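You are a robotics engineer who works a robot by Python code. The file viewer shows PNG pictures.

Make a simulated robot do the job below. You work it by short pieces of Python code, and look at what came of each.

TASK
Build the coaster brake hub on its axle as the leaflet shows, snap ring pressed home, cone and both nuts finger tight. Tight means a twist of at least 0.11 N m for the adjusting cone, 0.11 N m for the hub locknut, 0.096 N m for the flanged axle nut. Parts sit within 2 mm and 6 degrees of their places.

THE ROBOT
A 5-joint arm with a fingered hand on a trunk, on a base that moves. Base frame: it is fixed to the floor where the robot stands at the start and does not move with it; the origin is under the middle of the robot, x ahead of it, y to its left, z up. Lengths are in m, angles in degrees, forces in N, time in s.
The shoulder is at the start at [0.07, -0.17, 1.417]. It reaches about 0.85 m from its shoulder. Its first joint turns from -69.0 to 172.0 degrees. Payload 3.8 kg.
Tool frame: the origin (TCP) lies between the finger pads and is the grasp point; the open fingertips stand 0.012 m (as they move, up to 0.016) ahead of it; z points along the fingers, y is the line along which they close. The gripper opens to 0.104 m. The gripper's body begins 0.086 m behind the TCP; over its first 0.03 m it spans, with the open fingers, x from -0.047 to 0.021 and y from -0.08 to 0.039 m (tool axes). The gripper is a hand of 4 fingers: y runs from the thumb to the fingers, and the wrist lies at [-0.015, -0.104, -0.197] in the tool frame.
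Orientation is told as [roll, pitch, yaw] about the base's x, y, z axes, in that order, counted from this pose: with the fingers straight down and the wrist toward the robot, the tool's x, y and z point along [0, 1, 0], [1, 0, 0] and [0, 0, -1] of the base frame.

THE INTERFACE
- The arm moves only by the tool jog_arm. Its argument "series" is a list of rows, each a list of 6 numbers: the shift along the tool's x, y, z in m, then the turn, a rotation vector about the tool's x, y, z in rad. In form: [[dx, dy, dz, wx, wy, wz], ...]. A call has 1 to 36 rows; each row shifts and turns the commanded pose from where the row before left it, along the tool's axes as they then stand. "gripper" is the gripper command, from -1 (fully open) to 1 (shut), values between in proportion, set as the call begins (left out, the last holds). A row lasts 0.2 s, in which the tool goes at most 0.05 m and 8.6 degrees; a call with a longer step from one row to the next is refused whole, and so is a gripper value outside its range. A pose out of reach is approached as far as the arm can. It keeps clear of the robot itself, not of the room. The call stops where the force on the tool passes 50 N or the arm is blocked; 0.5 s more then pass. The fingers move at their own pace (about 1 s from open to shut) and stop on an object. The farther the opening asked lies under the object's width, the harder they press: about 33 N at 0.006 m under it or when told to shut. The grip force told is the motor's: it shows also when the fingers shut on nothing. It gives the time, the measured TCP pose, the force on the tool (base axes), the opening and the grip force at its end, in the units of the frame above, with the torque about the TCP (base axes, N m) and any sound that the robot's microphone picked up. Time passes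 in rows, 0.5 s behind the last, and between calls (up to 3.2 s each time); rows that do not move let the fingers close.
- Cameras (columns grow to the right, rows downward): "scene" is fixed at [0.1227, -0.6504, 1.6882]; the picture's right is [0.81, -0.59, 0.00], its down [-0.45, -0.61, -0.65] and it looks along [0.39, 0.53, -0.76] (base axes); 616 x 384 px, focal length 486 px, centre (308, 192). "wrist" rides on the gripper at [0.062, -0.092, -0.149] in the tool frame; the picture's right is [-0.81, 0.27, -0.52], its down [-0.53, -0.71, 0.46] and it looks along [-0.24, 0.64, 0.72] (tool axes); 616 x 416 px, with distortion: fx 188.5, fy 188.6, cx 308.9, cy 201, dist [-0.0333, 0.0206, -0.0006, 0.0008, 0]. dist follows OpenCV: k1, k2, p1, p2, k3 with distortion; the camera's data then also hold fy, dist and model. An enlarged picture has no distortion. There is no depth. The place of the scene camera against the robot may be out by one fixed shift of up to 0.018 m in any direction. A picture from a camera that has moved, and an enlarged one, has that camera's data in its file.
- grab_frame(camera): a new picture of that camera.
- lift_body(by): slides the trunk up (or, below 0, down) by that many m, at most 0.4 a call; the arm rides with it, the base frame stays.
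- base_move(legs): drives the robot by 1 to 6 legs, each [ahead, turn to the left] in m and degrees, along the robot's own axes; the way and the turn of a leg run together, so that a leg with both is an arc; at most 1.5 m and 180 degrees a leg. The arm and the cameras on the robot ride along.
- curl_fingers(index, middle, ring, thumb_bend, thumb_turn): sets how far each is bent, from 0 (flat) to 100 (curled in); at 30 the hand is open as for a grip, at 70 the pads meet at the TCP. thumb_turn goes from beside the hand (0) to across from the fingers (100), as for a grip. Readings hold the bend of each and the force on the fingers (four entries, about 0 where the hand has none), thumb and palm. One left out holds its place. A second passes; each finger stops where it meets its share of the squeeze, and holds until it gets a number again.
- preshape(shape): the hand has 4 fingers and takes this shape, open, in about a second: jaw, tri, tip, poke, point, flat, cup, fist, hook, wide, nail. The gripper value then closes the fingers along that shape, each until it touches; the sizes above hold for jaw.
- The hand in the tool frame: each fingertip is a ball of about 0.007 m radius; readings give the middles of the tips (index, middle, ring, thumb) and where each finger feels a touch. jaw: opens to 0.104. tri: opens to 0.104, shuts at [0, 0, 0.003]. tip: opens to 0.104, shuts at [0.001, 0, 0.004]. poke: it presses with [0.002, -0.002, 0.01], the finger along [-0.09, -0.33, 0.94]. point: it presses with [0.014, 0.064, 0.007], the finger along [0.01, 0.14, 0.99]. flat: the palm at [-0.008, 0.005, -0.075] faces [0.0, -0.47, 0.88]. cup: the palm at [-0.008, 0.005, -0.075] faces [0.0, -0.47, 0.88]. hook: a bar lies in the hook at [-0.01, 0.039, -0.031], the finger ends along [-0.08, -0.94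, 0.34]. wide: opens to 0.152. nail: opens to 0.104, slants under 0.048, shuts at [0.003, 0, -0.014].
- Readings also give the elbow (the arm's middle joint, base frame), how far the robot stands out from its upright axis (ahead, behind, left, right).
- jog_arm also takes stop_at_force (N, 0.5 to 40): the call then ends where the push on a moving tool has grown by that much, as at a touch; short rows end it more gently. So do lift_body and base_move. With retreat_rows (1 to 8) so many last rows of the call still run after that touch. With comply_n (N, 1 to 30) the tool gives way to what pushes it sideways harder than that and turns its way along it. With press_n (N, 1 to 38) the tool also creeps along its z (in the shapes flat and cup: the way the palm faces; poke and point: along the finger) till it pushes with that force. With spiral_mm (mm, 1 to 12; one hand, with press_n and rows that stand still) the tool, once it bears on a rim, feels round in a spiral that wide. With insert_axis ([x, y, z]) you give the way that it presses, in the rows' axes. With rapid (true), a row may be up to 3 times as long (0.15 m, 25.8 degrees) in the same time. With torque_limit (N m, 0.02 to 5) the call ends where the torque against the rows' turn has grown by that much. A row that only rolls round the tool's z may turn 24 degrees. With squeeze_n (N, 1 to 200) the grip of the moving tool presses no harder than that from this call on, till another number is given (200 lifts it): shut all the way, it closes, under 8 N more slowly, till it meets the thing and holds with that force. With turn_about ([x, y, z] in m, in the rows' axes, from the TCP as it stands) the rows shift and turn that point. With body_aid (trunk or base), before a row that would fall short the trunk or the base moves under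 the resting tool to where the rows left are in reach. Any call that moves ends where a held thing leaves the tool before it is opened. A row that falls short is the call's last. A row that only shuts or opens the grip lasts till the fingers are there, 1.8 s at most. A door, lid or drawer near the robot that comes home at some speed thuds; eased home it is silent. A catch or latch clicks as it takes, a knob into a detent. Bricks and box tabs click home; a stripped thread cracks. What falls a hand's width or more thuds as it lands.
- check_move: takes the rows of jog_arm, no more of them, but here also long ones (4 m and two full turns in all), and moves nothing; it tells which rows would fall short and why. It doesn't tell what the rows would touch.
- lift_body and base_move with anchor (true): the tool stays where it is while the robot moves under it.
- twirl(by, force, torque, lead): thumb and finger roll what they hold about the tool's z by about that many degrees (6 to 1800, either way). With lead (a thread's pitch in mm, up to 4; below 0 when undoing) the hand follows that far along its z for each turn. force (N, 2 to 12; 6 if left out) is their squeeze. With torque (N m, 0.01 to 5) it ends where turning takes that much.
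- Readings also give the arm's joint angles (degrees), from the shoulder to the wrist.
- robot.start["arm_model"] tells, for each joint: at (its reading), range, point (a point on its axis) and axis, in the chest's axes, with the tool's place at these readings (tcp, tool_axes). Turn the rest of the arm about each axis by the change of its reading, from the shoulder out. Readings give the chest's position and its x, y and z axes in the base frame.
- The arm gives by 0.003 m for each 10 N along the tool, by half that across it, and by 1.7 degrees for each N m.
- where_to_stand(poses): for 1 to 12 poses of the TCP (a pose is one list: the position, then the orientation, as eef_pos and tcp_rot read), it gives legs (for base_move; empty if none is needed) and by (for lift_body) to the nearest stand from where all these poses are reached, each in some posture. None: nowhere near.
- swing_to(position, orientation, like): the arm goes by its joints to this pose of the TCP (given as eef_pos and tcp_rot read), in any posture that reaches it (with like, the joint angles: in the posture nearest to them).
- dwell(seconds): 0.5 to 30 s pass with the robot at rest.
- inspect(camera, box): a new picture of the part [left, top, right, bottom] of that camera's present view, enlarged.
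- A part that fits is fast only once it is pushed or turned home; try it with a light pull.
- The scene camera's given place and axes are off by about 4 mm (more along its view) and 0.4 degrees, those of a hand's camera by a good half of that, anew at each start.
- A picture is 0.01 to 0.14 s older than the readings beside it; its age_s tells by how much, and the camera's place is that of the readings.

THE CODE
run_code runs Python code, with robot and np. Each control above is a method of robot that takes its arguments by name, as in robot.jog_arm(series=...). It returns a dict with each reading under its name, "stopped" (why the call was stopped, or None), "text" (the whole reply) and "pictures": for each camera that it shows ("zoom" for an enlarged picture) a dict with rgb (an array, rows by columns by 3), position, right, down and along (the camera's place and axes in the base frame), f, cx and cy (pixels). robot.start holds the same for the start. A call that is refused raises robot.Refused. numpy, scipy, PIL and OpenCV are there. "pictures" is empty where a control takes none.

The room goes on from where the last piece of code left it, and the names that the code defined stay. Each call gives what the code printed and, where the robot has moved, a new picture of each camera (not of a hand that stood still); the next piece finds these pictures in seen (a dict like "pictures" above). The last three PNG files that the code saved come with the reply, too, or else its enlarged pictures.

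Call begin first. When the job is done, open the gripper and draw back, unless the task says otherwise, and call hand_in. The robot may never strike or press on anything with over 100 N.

Request:
begin()

```text
The code runs in /workdir/runs/start0.
time: 0.0
eef_pos: [0.3343, -0.3711, 0.9809]
tcp_rot: [0.0, 0.0, 0.0]
ft_force: [-0.7, 1.0, 0.0]
ft_torque: [0.02, 0.01, 0.02]
opening: 0.1035
grip_force: 0.0
shape: jaw
bend: [30.0, 30.0, 30.0, 30.0, 97.0]
finger forces: [0.1, 0.0, 0.0, 0.0, 0.0, 0.0]
fingertips: [[0.0061, 0.0582, 0.0033], [-0.0103, 0.0594, 0.0036], [-0.0274, 0.0595, 0.0007], [-0.0008, -0.0583, 0.0019]]
joint angles: [-53.0, 85.6, 0.0, 121.6, 0.0, -31.6, 85.6]
elbow: [0.0677, -0.5084, 1.3795]
trunk travel left (down, up): [-0.869, 0.071]
robot x, y, heading: [-0.0017, 0.0027, 0.2]
stands out: [0.41, 0.272, 0.309, 0.577]
chest position: [0.0007, -0.0005, 1.417]
chest axes: [[1.0, 0.0, 0.0], [0.0, 1.0, 0.0003], [0.0, -0.0003, 1.0]]
at 0 s; pictures: scene, wrist
```

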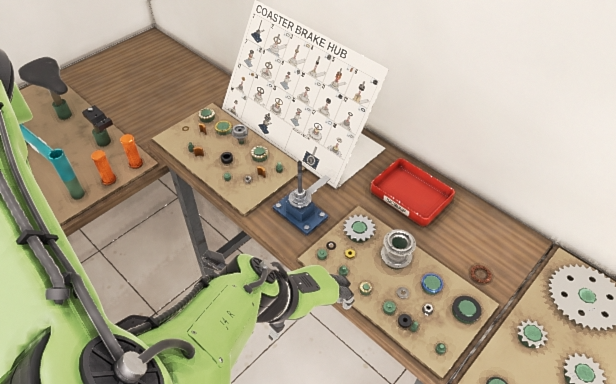

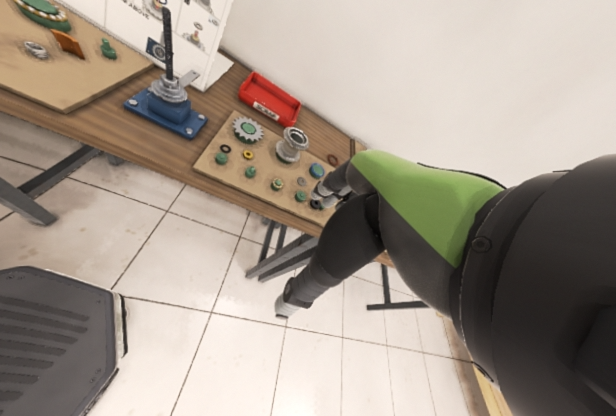

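```python
from PIL import Image
import cv2
print(robot.start.keys())
print(robot.start['arm_model'])
def save(p,name):
    Image.fromarray(np.asarray(p['rgb']).astype(np.uint8)).save(name)
def zoom(cam,box,name=None):
    r=robot.inspect(camera=cam,box=list(box))
    p=r['pictures']['zoom']
    if name: save(p,name)
    return p
p=zoom('scene',(215,0,395,190),'a.png')
print({k:v for k,v in p.items() if k!='rgb'},p['rgb'].shape)
p=zoom('scene',(140,95,310,215),'b.png')
p=zoom('scene',(295,200,505,384),'c.png')
```

```text
dict_keys(['stopped', 'text', 'time', 'eef_pos', 'tcp_rot', 'ft_force', 'ft_torque', 'opening', 'grip_force', 'shape', 'bend', 'finger forces', 'fingertips', 'joint angles', 'elbow', 'trunk travel left (down, up)', 'robot x, y, heading', 'stands out', 'chest position', 'chest axes', 'pictures', 'arm_model'])
{'at': [-52.98, 85.57, 0.0, 121.58, 0.0, -31.57, 85.57], 'range': [[-66.0, 170.0], [-23.0, 147.0], [0.0, 0.0], [2.0, 144.0], [0.0, 0.0], [-115.0, 115.0], [-172.0, 172.0]], 'point': [[0.07, -0.1, 0.0001], [0.07, -0.1692, 0.0001], [0.0637, -0.2708, -0.0046], [0.0669, -0.5077, -0.0392], [0.1241, -0.4856, -0.1123], [0.2292, -0.385, -0.2388], [0.2624, -0.385, -0.2827]], 'axis': [[0.0, -1.0, 0.0003], [-0.6021, 0.0002, 0.7984], [0.0, 0.0, 0.0], [0.796, -0.077, 0.6003], [0.0, 0.0, 0.0], [0.796, -0.077, 0.6003], [0.6021, -0.0002, -0.7984]], 'slides': [False, False, False, False, False, False, False], 'tcp': [0.3338, -0.37, -0.436], 'tool_axes': [[0.0, 1.0, -0.0003], [1.0, 0.0, 0.0003], [0.0003, -0.0003, -1.0]]}
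{'position': array([ 0.1227, -0.6504,  1.6882]), 'right': array([ 0.8075, -0.5898,  0.    ]), 'down': array([-0.4465, -0.6114, -0.6533]), 'along': array([ 0.3853,  0.5276, -0.7571]), 'f': 982.5, 'cx': 314.1, 'cy': 388.0, 'age_s': 0.043} (384, 616, 3)
at 0 s; pictures: a.png, b.png, c.png
```

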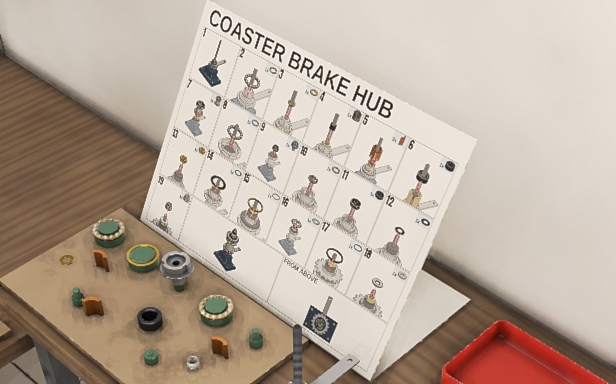

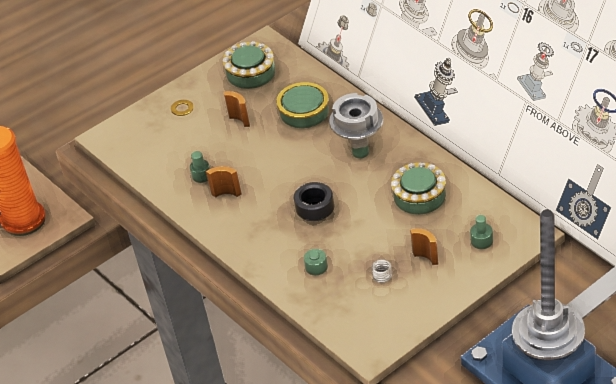

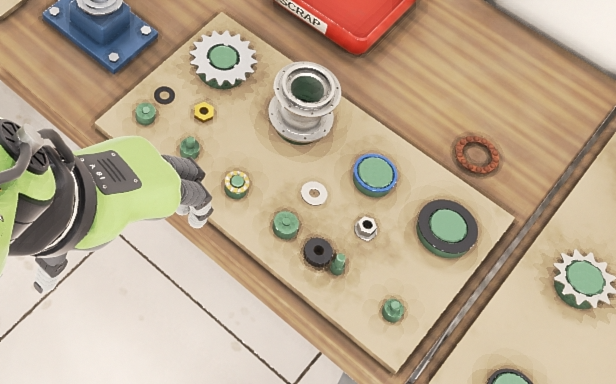

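```python
def zoomc(cam,cx,cy,mag=6,name=None):
    W,H=(616,384) if cam=='scene' else (616,416)
    w=W/mag;h=H/mag
    return zoom(cam,(int(round(cx-w/2)),int(round(cy-h/2)),int(round(cx+w/2)),int(round(cy+h/2))),name)
def up(p,name,k=2):
    im=Image.fromarray(np.asarray(p['rgb']).astype(np.uint8))
    im.resize((im.width*k,im.height*k),Image.LANCZOS).save(name)
p=zoomc('scene',285,48);up(p,'a.png')
p=zoomc('scene',345,78);up(p,'b.png')
p=zoomc('scene',275,98);up(p,'c.png')
```

```text
at 0 s; pictures: a.png, b.png, c.png
```

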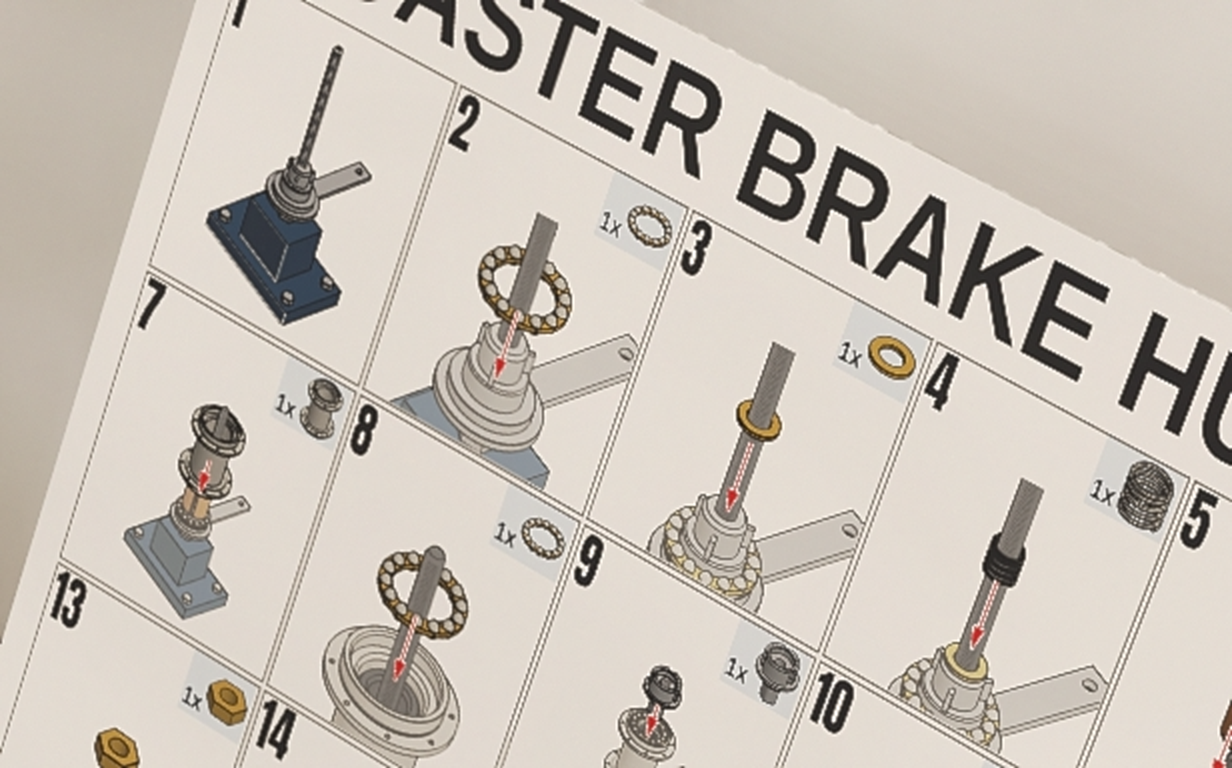

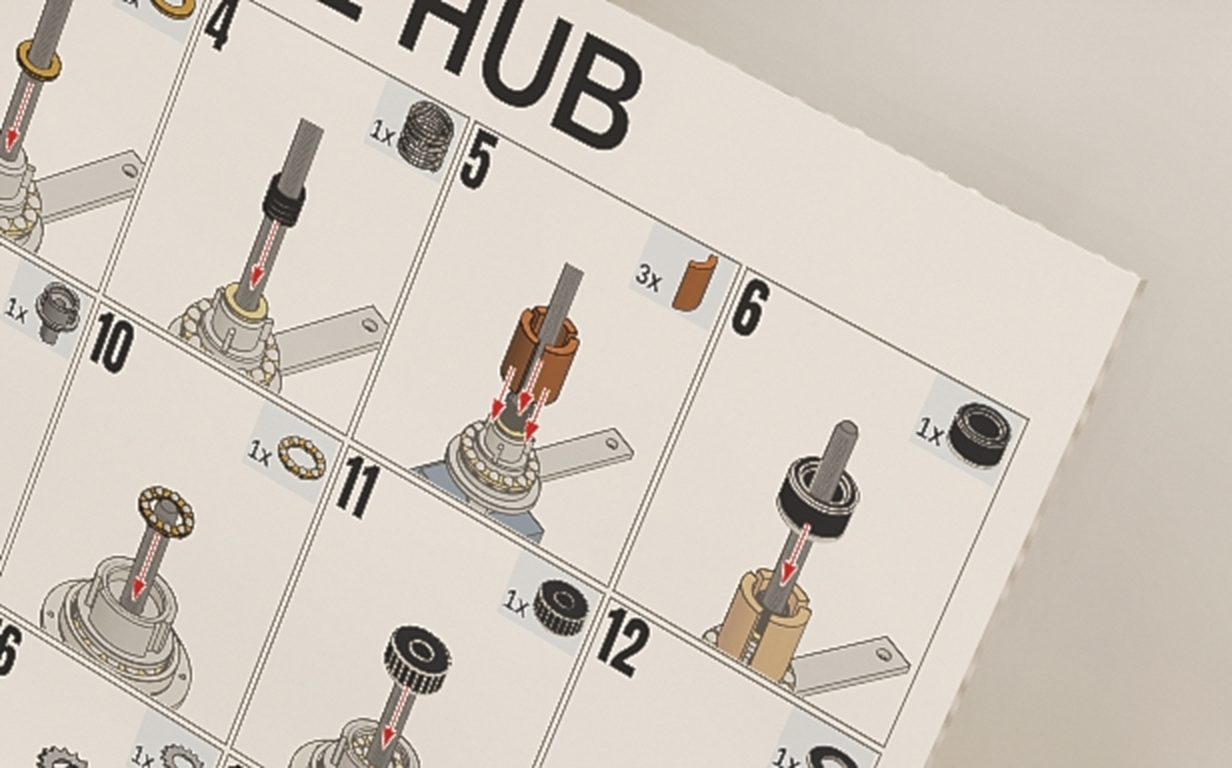

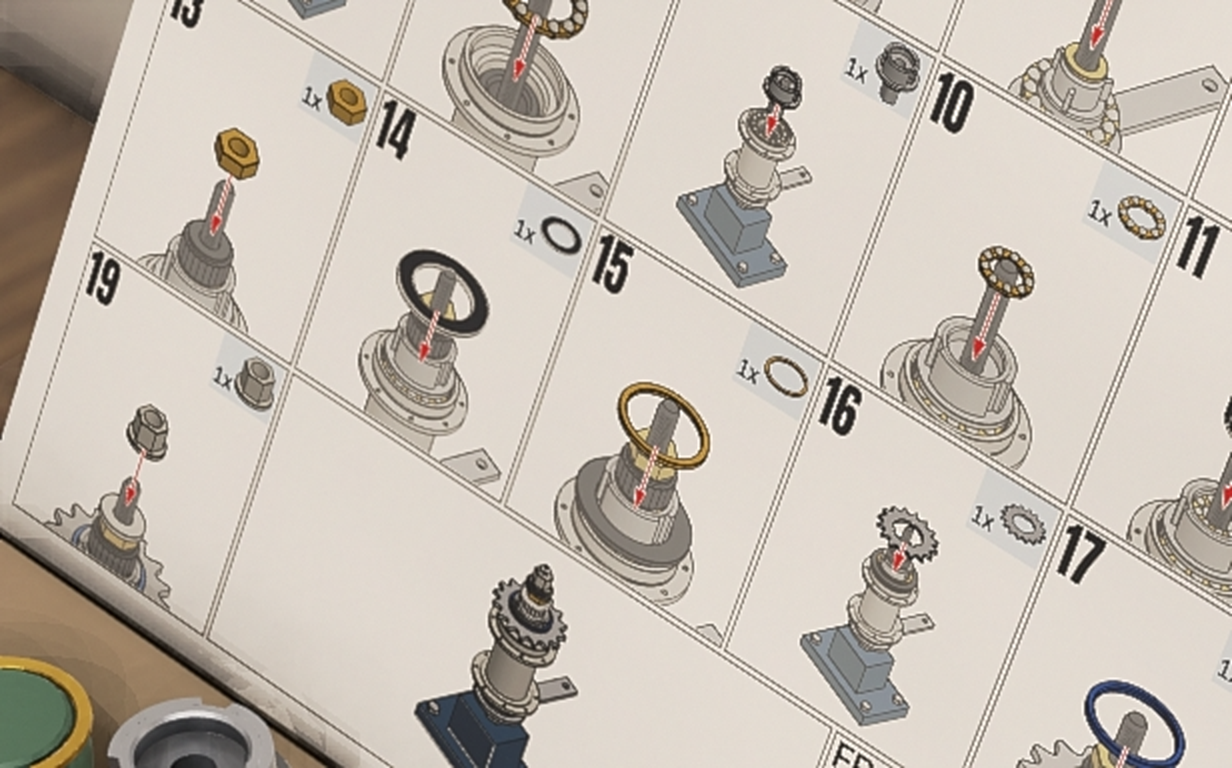

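```python
p=zoomc('scene',330,122);up(p,'a.png')
p=zoomc('scene',300,150);up(p,'b.png')
p=zoomc('scene',305,195);up(p,'c.png')
```

```text
at 0 s; pictures: a.png, b.png, c.png
```

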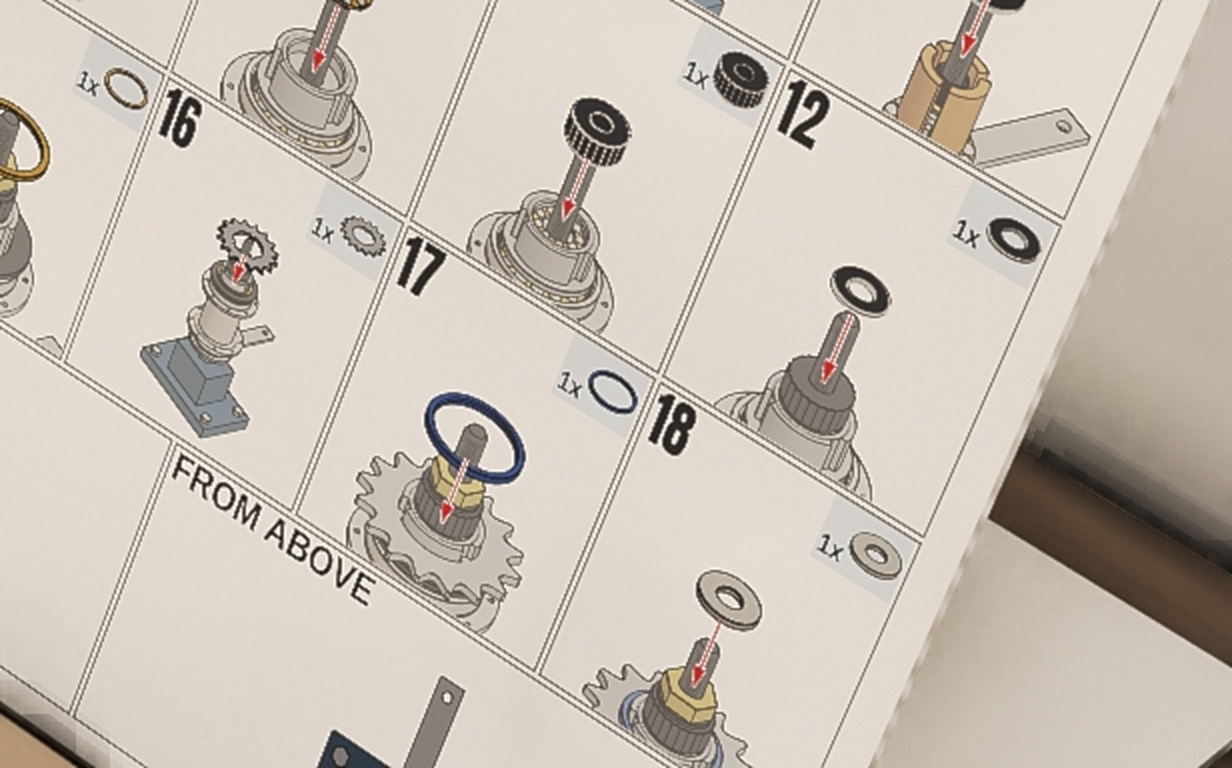

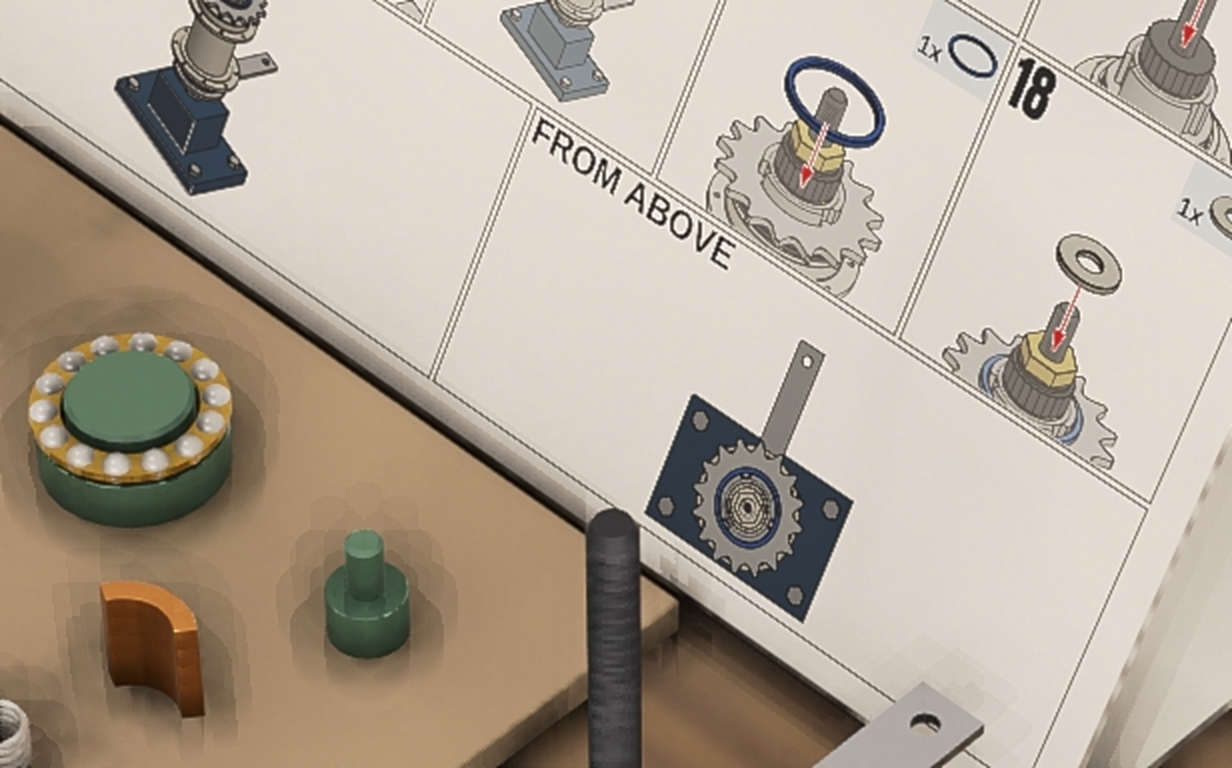

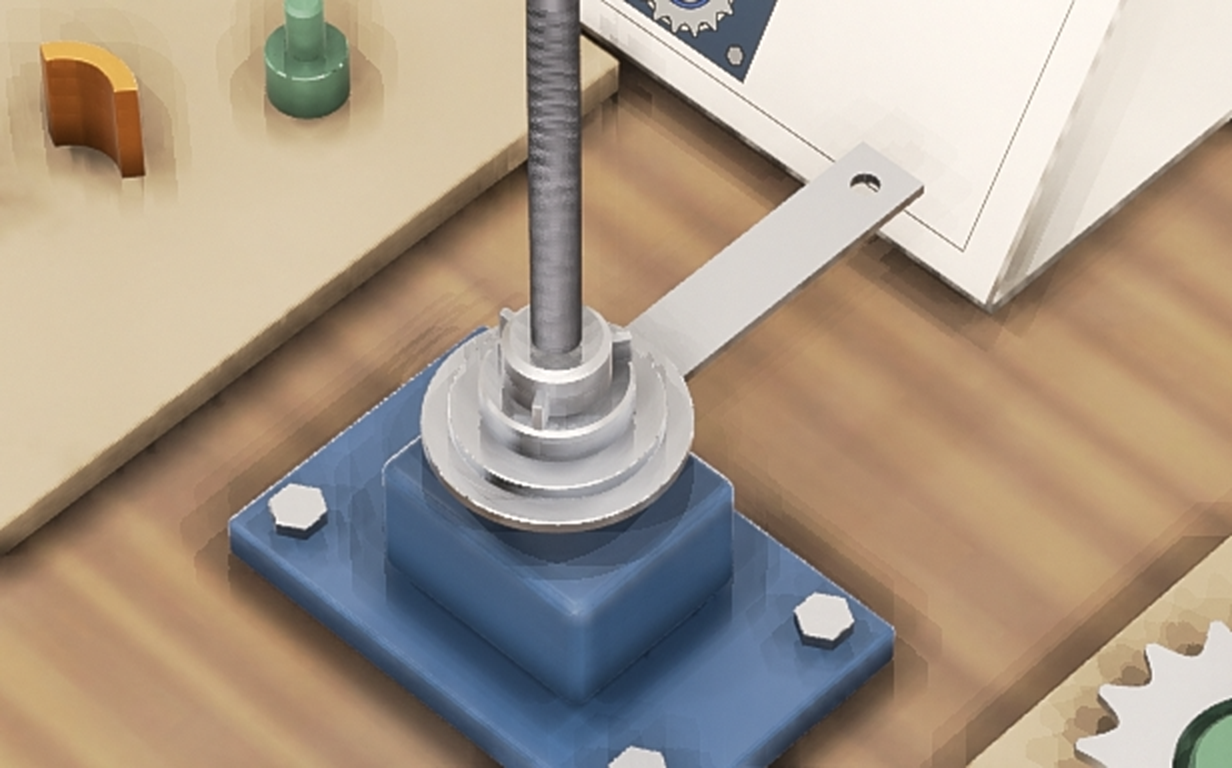

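```python
p=zoomc('scene',210,132);up(p,'a.png')
p=zoomc('scene',240,165);up(p,'b.png')
p=zoomc('scene',300,185,mag=7);up(p,'c.png')
```

```text
at 0 s; pictures: a.png, b.png, c.png
```

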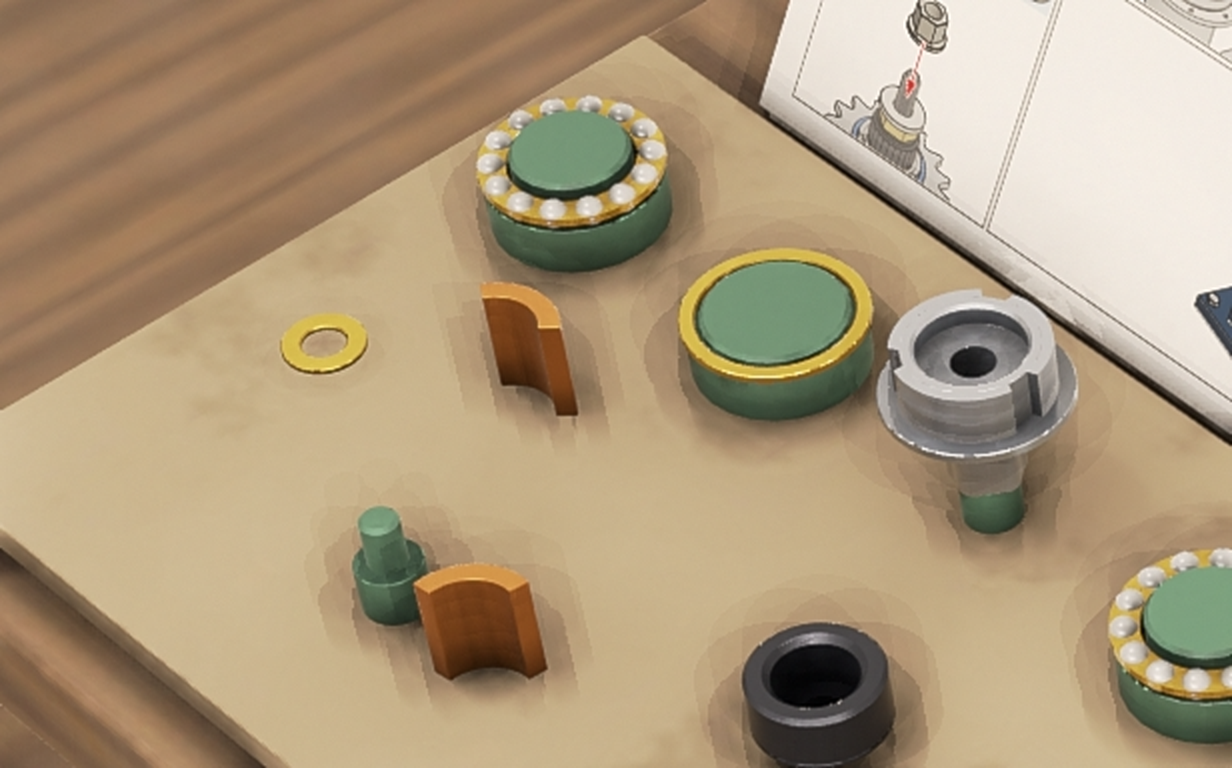

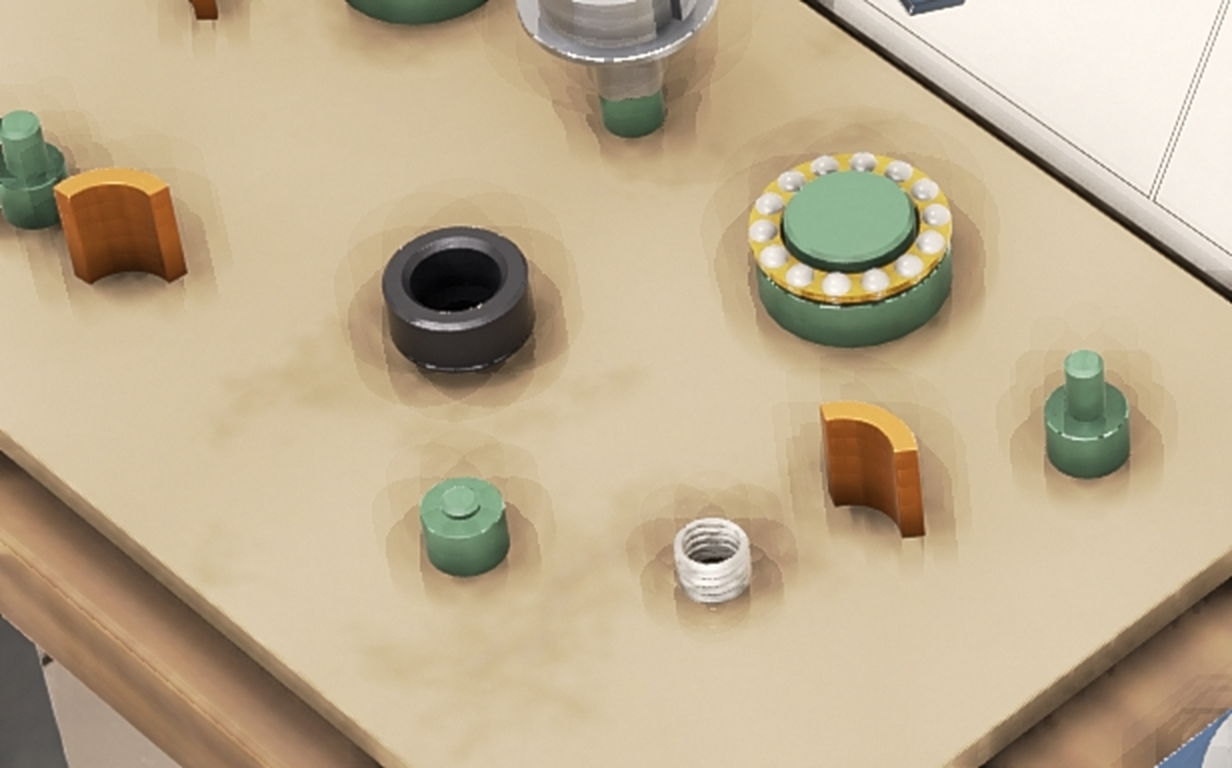

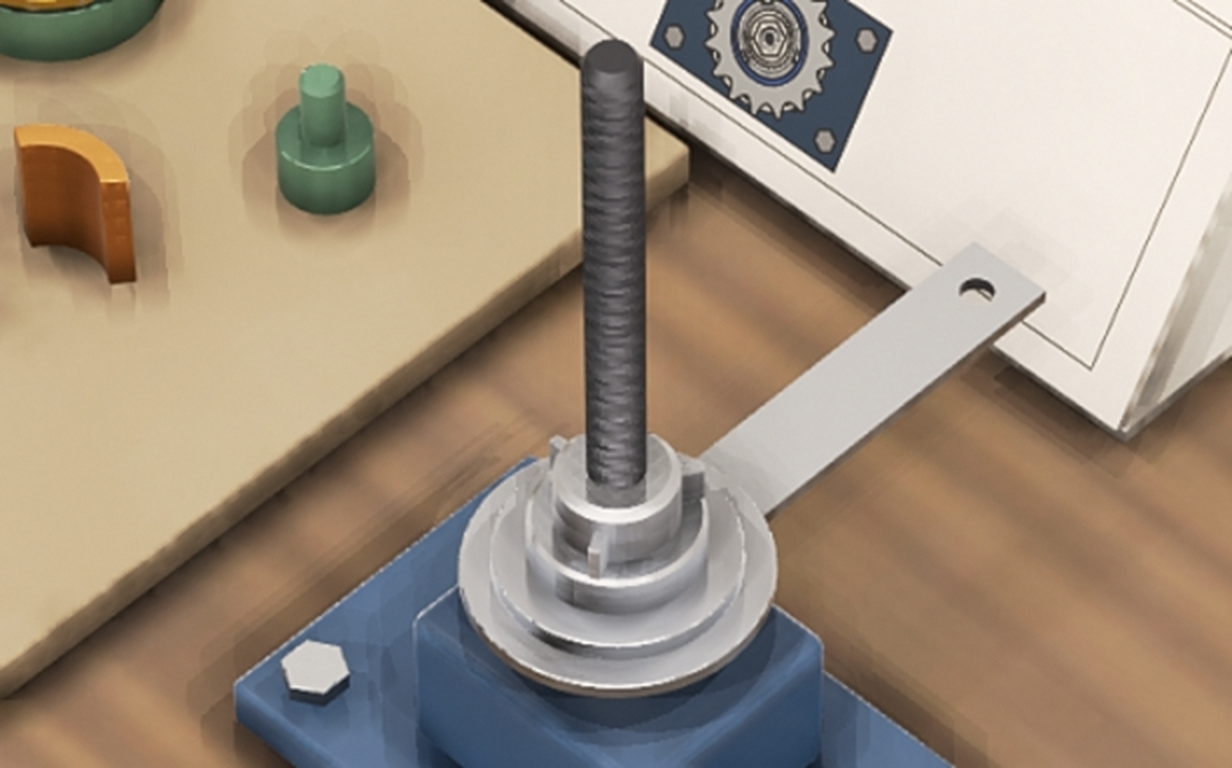

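```python
p=zoomc('scene',365,245);up(p,'a.png')
p=zoomc('scene',400,300);up(p,'b.png')
p=zoomc('scene',450,295);up(p,'c.png')
```

```text
at 0 s; pictures: a.png, b.png, c.png
```

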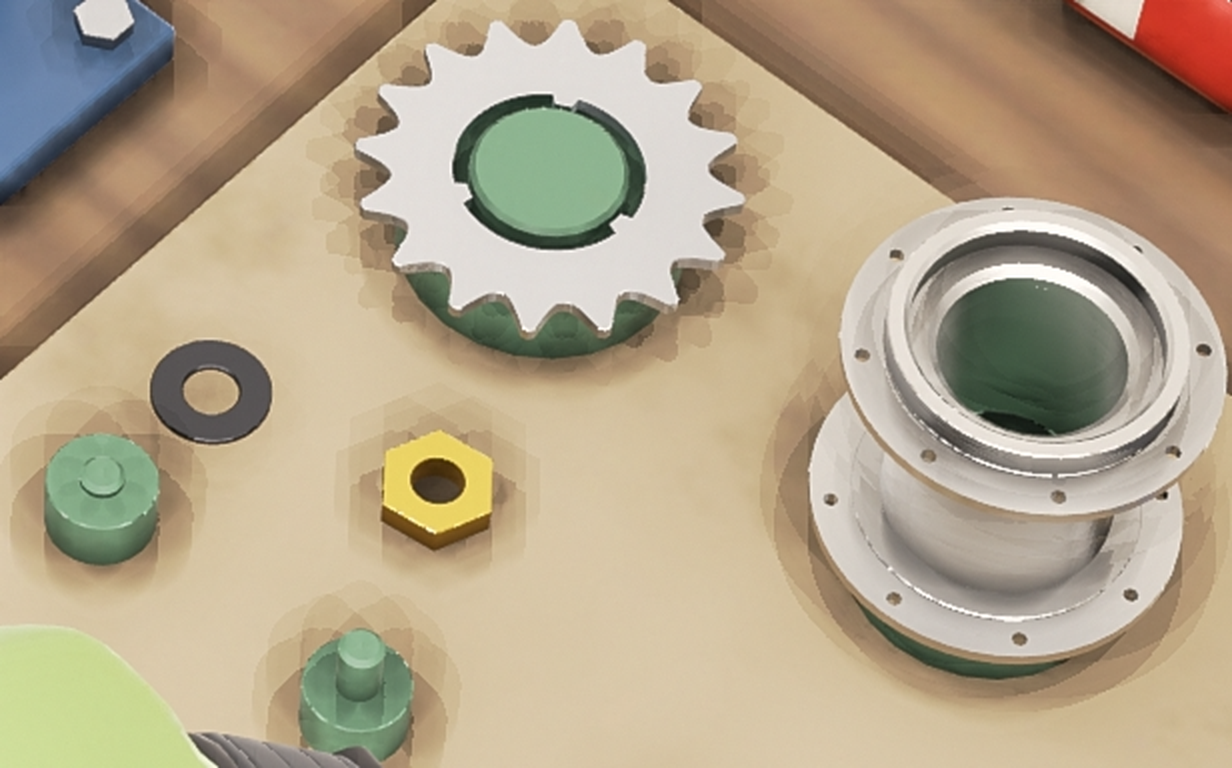

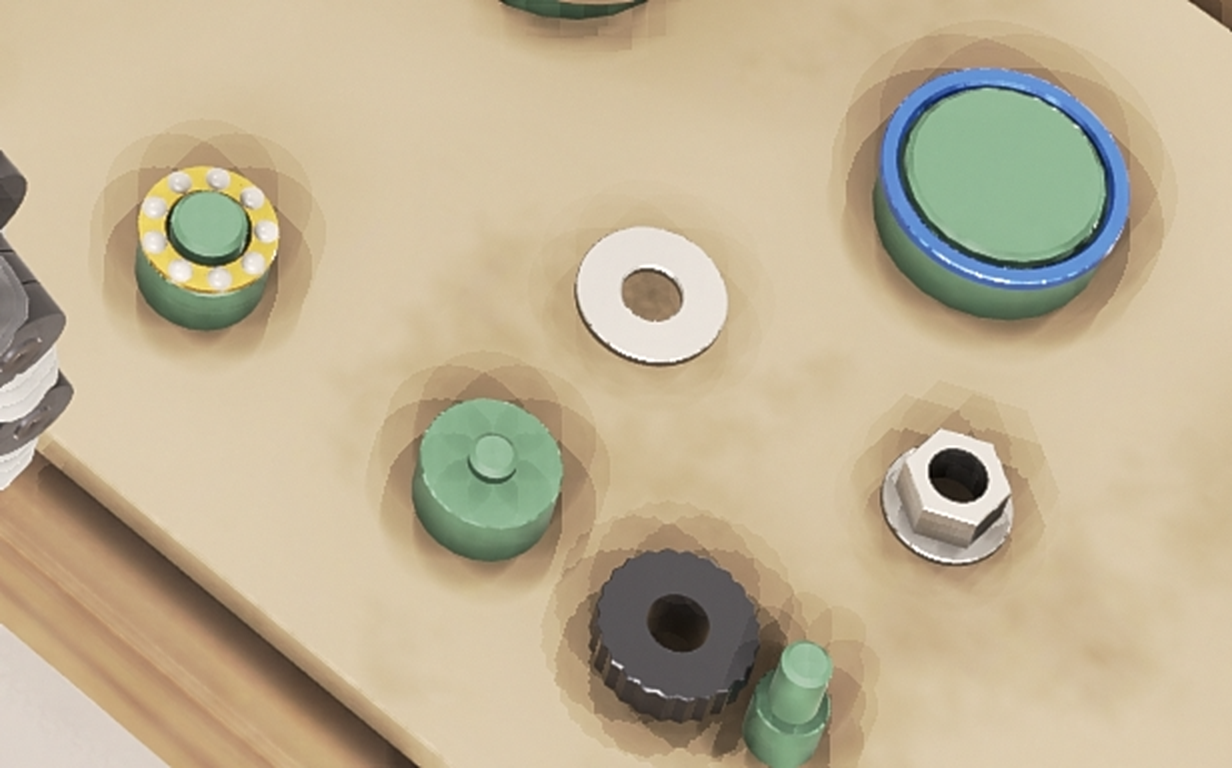

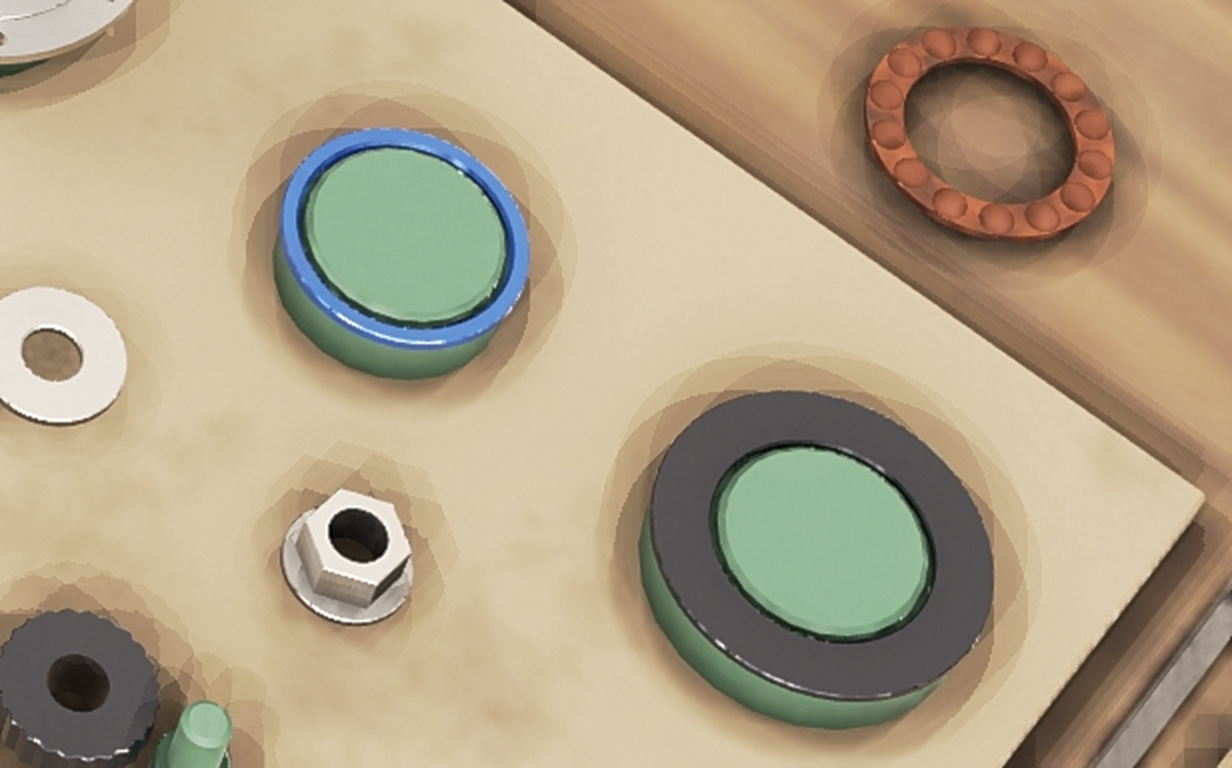

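```python
from scipy.spatial.transform import Rotation as Rot
from scipy.optimize import least_squares
np.set_printoptions(precision=4,suppress=True,linewidth=160)
def ray(p,u,v):
    if 'dist' in p and p.get('dist') is not None:
        K=np.array([[p['f'],0,p['cx']],[0,p.get('fy',p['f']),p['cy']],[0,0,1.]])
        x,y=cv2.undistortPoints(np.array([[[u,v]]],float),K,np.array(p['dist'],float))[0,0]
    else:
        x=(u-p['cx'])/p['f'];y=(v-p['cy'])/p.get('fy',p['f'])
    d=np.array(p['along'])+x*np.array(p['right'])+y*np.array(p['down'])
    return np.array(p['position'],float),d/np.linalg.norm(d)
def onz(p,u,v,z):
    o,d=ray(p,u,v);return o+d*(z-o[2])/d[2]
def tri(rays):
    A=np.zeros((3,3));b=np.zeros(3)
    for o,d in rays:
        M=np.eye(3)-np.outer(d,d);A+=M;b+=M@o
    X=np.linalg.solve(A,b)
    return X,[float(np.linalg.norm(np.cross(X-o,d))) for o,d in rays]
def proj(p,X):
    X=np.atleast_2d(X)-np.array(p['position'])
    c=np.stack([X@np.array(p['right']),X@np.array(p['down']),X@np.array(p['along'])],1)
    if 'dist' in p and p.get('dist') is not None:
        K=np.array([[p['f'],0,p['cx']],[0,p.get('fy',p['f']),p['cy']],[0,0,1.]])
        return cv2.projectPoints(c,np.zeros(3),np.zeros(3),K,np.array(p['dist'],float))[0][:,0]
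    return np.stack([p['cx']+p['f']*c[:,0]/c[:,2],p['cy']+p.get('fy',p['f'])*c[:,1]/c[:,2]],1)
S0=robot.start['pictures']['scene'];W0=robot.start['pictures']['wrist']
print({k:v for k,v in W0.items() if k!='rgb'})
print({k:v for k,v in S0.items() if k!='rgb'})
for n,a,b in [('axle top',(299.5,162),(166,9)),('nut',(350,254),(248,155)),('sprocket',(359.5,227),(248,128)),('washer',(331,245.5),(225,148)),('shell',(399.5,242),(296,137))]:
    print(n,tri([ray(S0,*a),ray(W0,*b)]))
```

```text
{'position': array([ 0.2408, -0.3086,  1.1294]), 'right': array([ 0.2772, -0.8101,  0.5166]), 'down': array([-0.7135, -0.5336, -0.454 ]), 'along': array([ 0.6435, -0.2426, -0.7259]), 'f': 188.5, 'cx': 308.9, 'cy': 201.0, 'fy': 188.6, 'dist': array([-0.0333,  0.0206, -0.0006,  0.0008,  0.    ]), 'model': 'radial', 'age_s': 0.043}
{'position': array([ 0.1227, -0.6504,  1.6882]), 'right': array([ 0.8075, -0.5898,  0.    ]), 'down': array([-0.4465, -0.6114, -0.6533]), 'along': array([ 0.3853,  0.5276, -0.7571]), 'f': 486.1, 'cx': 308.0, 'cy': 192.0, 'age_s': 0.043}
axle top (array([ 0.5226, -0.0802,  0.9708]), [0.005133894163262756, 0.005133894163262683])
nut (array([ 0.5279, -0.246 ,  0.8258]), [0.004773375173224186, 0.004773375173224043])
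sprocket (array([ 0.584 , -0.2103,  0.8373]), [0.005104084917279682, 0.0051040849172796846])
washer (array([ 0.5105, -0.204 ,  0.8234]), [0.0044551816120929994, 0.004455181612093])
shell (array([ 0.6013, -0.3078,  0.8805]), [0.00404541472990386, 0.0040454147299038])
at 0 s; pictures: none, as the robot has not moved
```

```python
AM=robot.start['arm_model']
JI=[0,1,3,5,6]
Q0=np.array(AM['at'])[JI];PT=np.array(AM['point'])[JI];AX=np.array(AM['axis'])[JI];AX/=np.linalg.norm(AX,axis=1)[:,None]
RNG=np.array(AM['range'])[JI]
TCP0=np.array(AM['tcp']);RT0=np.array(AM['tool_axes']).T
def fk(q,full=False):
    R=np.eye(3);t=np.zeros(3);pts=[]
    for i in range(5):
        pts.append(R@PT[i]+t)
        Ri=Rot.from_rotvec(AX[i]*np.radians(q[i]-Q0[i])).as_matrix()
        t=R@(PT[i]-Ri@PT[i])+t;R=R@Ri
    if full: return R@TCP0+t,R@RT0,pts
    return R@TCP0+t,R@RT0
RD=np.array([[0,1,0],[1,0,0],[0,0,-1.]]).T
def rpy2R(rpy): return Rot.from_euler('xyz',rpy,degrees=True).as_matrix()@RD
def R2rpy(R): return Rot.from_matrix(R@RD.T).as_euler('xyz',degrees=True)
def ik(xy,R,q0=None):
    # chest-frame xy and orientation; returns q, z of tcp rel. to chest
    def f(q):
        p,Rq=fk(q)
        return np.r_[(p[:2]-xy)*5,Rot.from_matrix(Rq@R.T).as_rotvec()]
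    r=least_squares(f,np.clip(Q0 if q0 is None else q0,RNG[:,0]+.01,RNG[:,1]-.01),bounds=(RNG[:,0],RNG[:,1]))
    return r.x,fk(r.x)[0][2],np.linalg.norm(r.fun)
rs=np.random.RandomState(0)
def iks(xy,R,n=12):
    out=[]
    for k in range(n):
        q,z,e=ik(np.array(xy),R,rs.uniform(RNG[:,0],RNG[:,1]) if k else None)
        if e<1e-4 and not any(np.abs(q-o[0]).max()<1 for o in out): out.append((q,z))
    return out
for xy in [(0.52,-0.08),(0.52,-0.25),(0.42,-0.17)]:
    print(xy)
    for yaw in range(-60,121,15):
        print(yaw,[(np.round(q).astype(int).tolist(),round(z,3)) for q,z in iks(xy,rpy2R([0,0,yaw]),8)])
```

```text
(0.52, -0.08)
-60 []
-45 []
-30 []
-15 []
0 []
15 [([11, -10, 109, -84, -16], np.float64(-0.408))]
30 []
45 []
60 []
75 []
90 []
105 []
120 []
(0.52, -0.25)
-60 []
-45 []
-30 []
-15 [([5, 10, 88, -58, 17], np.float64(-0.539))]
0 []
15 []
30 [([-30, 145, 113, 9, 125], np.float64(-0.164))]
45 []
60 []
75 []
90 []
105 []
120 []
(0.42, -0.17)
-60 []
-45 []
-30 []
-15 []
0 []
15 []
30 []
45 []
60 []
75 []
90 []
105 []
120 []
at 0 s; pictures: none, as the robot has not moved
```

```python
for rows in [[[0,0,0.02,0,0,0]],[[0,0,0.05,0,0,0]],[[0,0,-0.05,0,0,0]],[[0,0,-0.15,0,0,0]],[[0.05,0,0,0,0,0]],[[0,0.05,0,0,0,0]],[[0,0.15,0,0,0,0]],[[0,0,0,0,0,0.3]],[[0,0,0,0,0,-0.3]]]:
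    r=robot.check_move(series=rows);print(rows,r['text'])
for yaw in [-90,-60,-30,0,30,60,90]:
    r=robot.where_to_stand(poses=[[0.52,-0.08,1.0,0,0,yaw],[0.52,-0.08,0.88,0,0,yaw]]);print(yaw,r['text'])
```

```text
[[0, 0, 0.02, 0, 0, 0]] would fall short: row 1 (row 1: the arm can't take that pose from this posture; short by 0.019 m and 0.0 degrees; no clear posture reaches the last pose from here; with body_aid the robot looks for a place from which the rows are in reach)
fingertips at the last pose, as now bent (base frame): [[0.392, -0.364, 0.958], [0.393, -0.381, 0.957], [0.393, -0.398, 0.961], [0.275, -0.37, 0.959]]
[[0, 0, 0.05, 0, 0, 0]] would fall short: row 1 (row 1: the arm can't take that pose from this posture; short by 0.049 m and 0.0 degrees; the last pose is in reach with the trunk moved by -0.05 m; with body_aid the robot looks for a place from which the rows are in reach)
fingertips at the last pose, as now bent (base frame): [[0.392, -0.364, 0.928], [0.393, -0.381, 0.927], [0.393, -0.398, 0.931], [0.275, -0.37, 0.929]]
[[0, 0, -0.05, 0, 0, 0]] would fall short: row 1 (row 1: the arm can't take that pose from this posture; short by 0.05 m and 0.0 degrees; the last pose is in reach with the trunk moved by 0.05 m; with body_aid the robot looks for a place from which the rows are in reach)
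fingertips at the last pose, as now bent (base frame): [[0.392, -0.364, 1.028], [0.393, -0.381, 1.027], [0.393, -0.398, 1.031], [0.275, -0.37, 1.029]]
[[0, 0, -0.15, 0, 0, 0]] would fall short: row 1 (row 1: the arm can't take that pose from this posture; short by 0.15 m and 0.0 degrees; no clear posture reaches the last pose from here; with body_aid the robot looks for a place from which the rows are in reach)
fingertips at the last pose, as now bent (base frame): [[0.392, -0.364, 1.128], [0.393, -0.381, 1.127], [0.393, -0.398, 1.131], [0.275, -0.37, 1.129]]
[[0.05, 0, 0, 0, 0, 0]] would fall short: row 1 (row 1: the arm can't take that pose from this posture; short by 0.047 m and 0.0 degrees; no clear posture reaches the last pose from here; with body_aid the robot looks for a place from which the rows are in reach)
fingertips at the last pose, as now bent (base frame): [[0.392, -0.314, 0.978], [0.393, -0.331, 0.977], [0.393, -0.348, 0.981], [0.275, -0.32, 0.979]]
[[0, 0.05, 0, 0, 0, 0]] would fall short: row 1 (row 1: the arm can't take that pose from this posture; short by 0.049 m and 0.0 degrees; no clear posture reaches the last pose from here; it does with the base -0.2 m ahead and 0.0 to the left and the trunk moved by -0.15; with body_aid the robot looks for a place from which the rows are in reach)
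fingertips at the last pose, as now bent (base frame): [[0.442, -0.364, 0.978], [0.443, -0.381, 0.977], [0.443, -0.398, 0.981], [0.325, -0.37, 0.979]]
[[0, 0.15, 0, 0, 0, 0]] would fall short: row 1 (row 1: the arm can't take that pose from this posture; short by 0.149 m and 0.0 degrees; no clear posture reaches the last pose from here; it does with the base -0.1 m ahead and 0.0 to the left and the trunk moved by -0.15; with body_aid the robot looks for a place from which the rows are in reach)
fingertips at the last pose, as now bent (base frame): [[0.542, -0.364, 0.978], [0.543, -0.381, 0.977], [0.543, -0.398, 0.981], [0.425, -0.37, 0.979]]
[[0, 0, 0, 0, 0, 0.3]] would fall short: row 1 (row 1: the arm can't take that pose from this posture; short by 0.002 m and 15.0 degrees; no clear posture reaches the last pose from here; with body_aid the robot looks for a place from which the rows are in reach)
fingertips at the last pose, as now bent (base frame): [[0.391, -0.382, 0.978], [0.387, -0.398, 0.977], [0.382, -0.414, 0.981], [0.277, -0.353, 0.979]]
[[0, 0, 0, 0, 0, -0.3]] would fall short: row 1 (row 1: the arm can't take that pose from this posture; short by 0.002 m and 15.0 degrees; no clear posture reaches the last pose from here; with body_aid the robot looks for a place from which the rows are in reach)
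fingertips at the last pose, as now bent (base frame): [[0.387, -0.347, 0.978], [0.393, -0.363, 0.977], [0.398, -0.38, 0.981], [0.277, -0.388, 0.979]]
-90 legs: None
by: None
-60 legs: None
by: None
-30 legs: None
by: None
0 legs: [[0.0, -90.0], [-0.075, 0.0], [0.0, 90.0]]
by: 0.0
30 legs: None
by: None
60 legs: None
by: None
90 legs: None
by: None
at 0 s; pictures: scene, wrist
```

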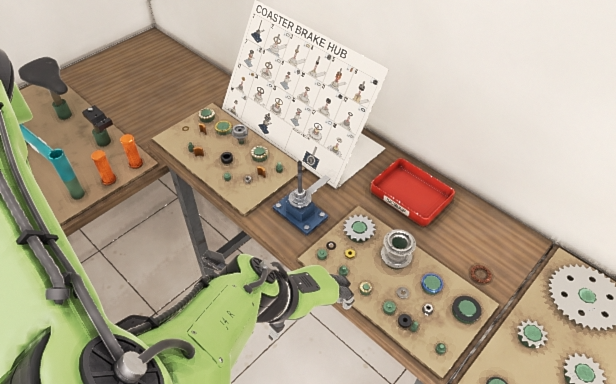

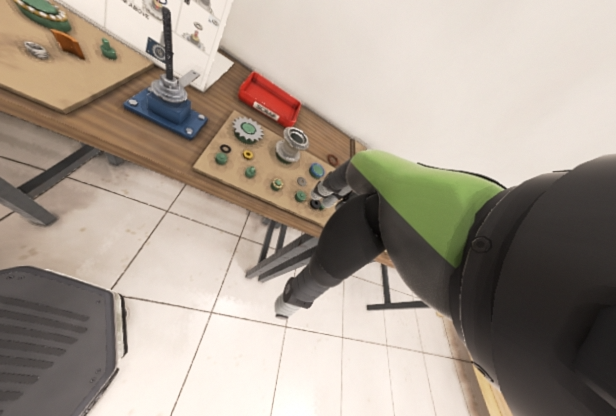

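```python
def ik5(p,zdir=(0,0,-1),q0=(10,0,90,-60,0)):
    zdir=np.array(zdir,float)
    def f(q):
        pp,Rq=fk(q)
        return np.r_[(pp-p)*5,Rq[:,2]-zdir]
    r=least_squares(f,np.clip(q0,RNG[:,0]+.01,RNG[:,1]-.01),bounds=(RNG[:,0],RNG[:,1]),xtol=1e-12,ftol=1e-12,gtol=1e-12)
    return r.x,np.linalg.norm(r.fun)
for z in [-0.66,-0.6,-0.5,-0.4,-0.3]:
    print('z',z)
    for x in [0.3,0.4,0.5,0.6,0.7]:
        s=''
        for y in [-0.6,-0.5,-0.4,-0.3,-0.2,-0.155,-0.1,-0.05,0,0.05]:
            q,e=ik5(np.array([x,y,z]))
            s+=('%6.0f'%R2rpy(fk(q)[1])[2]) if e<1e-4 else '     .'
        print('  x',x,s, np.round(ik5(np.array([x,-0.155,z]))[0]))
```

```text
z -0.66
  x 0.3    -75   -45   -27   -15    -5    -0     5    11    16     . [-26.   0.  91. -29.   0.]
  x 0.4      .   -49   -32   -18    -6    -0     7    13    20    27 [-10.   0.  81. -33.   0.]
  x 0.5      .     .   -32   -19    -6    -0     7    13    20    27 [  7.   0.  62. -32.   0.]
  x 0.6      .     .     .     .     .     .     .     .     .     . [ 38.   0.  11. -11.   0.]
  x 0.7      .     .     .     .     .     .     .     .     .     . [ 42.   0.  11. -11.   1.]
z -0.6
  x 0.3   -149   -55   -29   -16    -5    -0     6    11     .     . [-30.   0. 107. -40.   0.]
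  x 0.4    -78   -57   -36   -20    -6    -0     7    14    22     . [-14.   0.  96. -46.   0.]
  x 0.5      .   -51   -36   -21    -6    -0     8    15    22    30 [  3.   0.  80. -46.   0.]
  x 0.6      .     .   -31   -19    -6    -0     7    14    20    26 [ 23.   0.  52. -38.   0.]
  x 0.7      .     .     .     .     .     .     .     .     .     . [ 46.   0.  11. -17.   1.]
z -0.5
  x 0.3      .     .   -43   -20    -6    -0     7     .     .     . [-33.   0. 129. -59.   0.]
  x 0.4   -120   -88   -50   -26    -8    -0     9    19     .     . [-15.   0. 117. -66.   0.]
  x 0.5    -76   -64   -44   -25    -8    -0     9    18    27    36 [  2.   0. 101. -66.   0.]
  x 0.6      .   -49   -37   -22    -7    -0     8    16    23    31 [ 19.   0.  78. -61.   0.]
  x 0.7      .     .     .   -18    -6    -0     7    13     .     . [ 42.   0.  40. -45.   0.]
z -0.4
  x 0.3      .     .     .   -35     .     .     .     .     .     . [-28.   0. 144. -80.   0.]
  x 0.4   -164     .   -72   -36   -11    -0    13    25     .     . [ -9.   0. 134. -88.   0.]
  x 0.5    -90   -78   -55   -31   -10    -0    11    22    33     . [  7.   0. 116. -86.   0.]
  x 0.6    -61   -57   -43   -26    -8    -0    10    18    27    35 [ 23.   0.  94. -79.   0.]
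  x 0.7      .     .   -32   -20    -7    -0     8    14    21    27 [ 40.   0.  63. -66.   0.]
z -0.3
  x 0.3      .     .     .     .     .     .     .     .     .     . [  -1.   -2.  144. -115.   -7.]
  x 0.4      .     .     .     .     .     .    16     .     .     . [   6.    0.  144. -114.   -0.]
  x 0.5    -96   -85   -63   -37   -11    -0    13    26    39     . [  18.    0.  126. -107.    0.]
  x 0.6    -66   -61   -47   -29    -9    -0    11    20    30    39 [ 31.   0. 103. -96.   0.]
  x 0.7      .   -41   -34   -22    -7    -0     8    15    22    28 [ 46.   0.  74. -82.   0.]
at 0 s; pictures: none, as the robot has not moved
```

```python
rough={'ret1':(206.5,113.5,.84),'ret2':(259.5,151.5,.84),'bwasher':(185.5,128.5,.822),'spacer':(223.5,126,.84),'driver':(239.5,129,.87),'clutch':(226.5,156,.84),'spring':(248,178.5,.83),
'shoeA':(202,127,.845),'shoeB':(198,149,.845),'shoeC':(261,169,.845),'sprocket':(359.5,227,.84),'shell':(399.5,242,.885),'kwasher':(331,245.5,.822),'locknut':(350,253,.828),'sret':(366,287,.838),
'swasher':(403,293,.822),'cone':(405,320,.835),'fnut':(428.5,308,.835),'snap':(432.5,283,.838),'cap':(467,308,.838),
'tableedge1':(141,147,.812),'tableedge2':(440,384,.812),'leafL':(223,109,.812),'leafR':(336,188,.812),'leg':(190,200,.7),'foot':(215,265,0.03)}
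for k,(u,v,z) in rough.items(): print(k,onz(S0,u,v,z))
p=zoom('scene',(150,150,310,300),'a.png')
```

```text
ret1 [0.4986 0.3252 0.84  ]
ret2 [0.5355 0.119  0.84  ]
bwasher [0.4323 0.3246 0.822 ]
spacer [0.5104 0.2546 0.84  ]
driver [0.5235 0.1891 0.87  ]
clutch [0.4614 0.1536 0.84  ]
spring [0.4688 0.0666 0.83  ]
shoeA [0.4613 0.2787 0.845 ]
shoeB [0.4146 0.2119 0.845 ]
shoeC [0.504 0.062 0.845]
sprocket [ 0.5854 -0.2062  0.84  ]
shell [ 0.6015 -0.3058  0.885 ]
kwasher [ 0.5139 -0.1986  0.822 ]
locknut [ 0.5318 -0.2404  0.828 ]
sret [ 0.5017 -0.3259  0.838 ]
swasher [ 0.5596 -0.3736  0.822 ]
cone [ 0.5165 -0.4218  0.835 ]
fnut [ 0.5703 -0.4303  0.835 ]
snap [ 0.6143 -0.397   0.838 ]
cap [ 0.6282 -0.4746  0.838 ]
tableedge1 [0.3104 0.3393 0.812 ]
tableedge2 [ 0.4923 -0.5417  0.812 ]
leafL [0.5575 0.3474 0.812 ]
leafR [ 0.6303 -0.0692  0.812 ]
leg [0.3568 0.1999 0.7   ]
foot [0.4402 0.4133 0.03  ]
at 0 s; pictures: a.png
```

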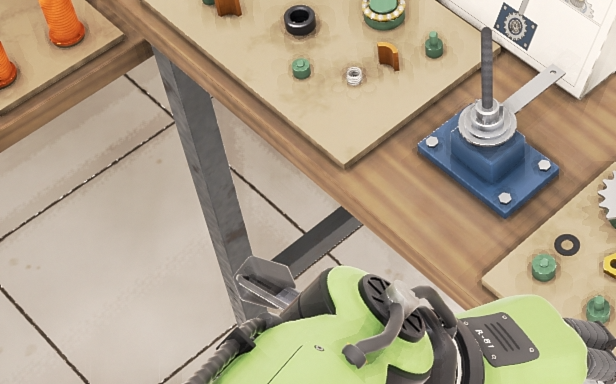

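```python
up(S0,'a.png',2)
for uv in [(62,232),(165,172),(100,210),(45,66),(30,140),(60,155),(132,138)]:
    print(uv,onz(S0,*uv,.812),onz(S0,*uv,.7))
p=zoom('wrist',(0,150,330,416),'b.png')
```

```text
(62, 232) [0.0578 0.1879 0.812 ] [0.0495 0.295  0.7   ]
(165, 172) [0.322 0.221 0.812] [0.3475 0.3324 0.7   ]
(100, 210) [0.1488 0.1989 0.812 ] [0.1521 0.3075 0.7   ]
(45, 66) [0.2183 0.8481 0.812 ] [0.2305 1.0396 0.7   ]
(30, 140) [0.0861 0.5357 0.812 ] [0.0814 0.6874 0.7   ]
(60, 155) [0.1318 0.4335 0.812 ] [0.1329 0.572  0.7   ]
(132, 138) [0.3051 0.3852 0.812 ] [0.3285 0.5176 0.7   ]
at 0 s; pictures: a.png, b.png
```

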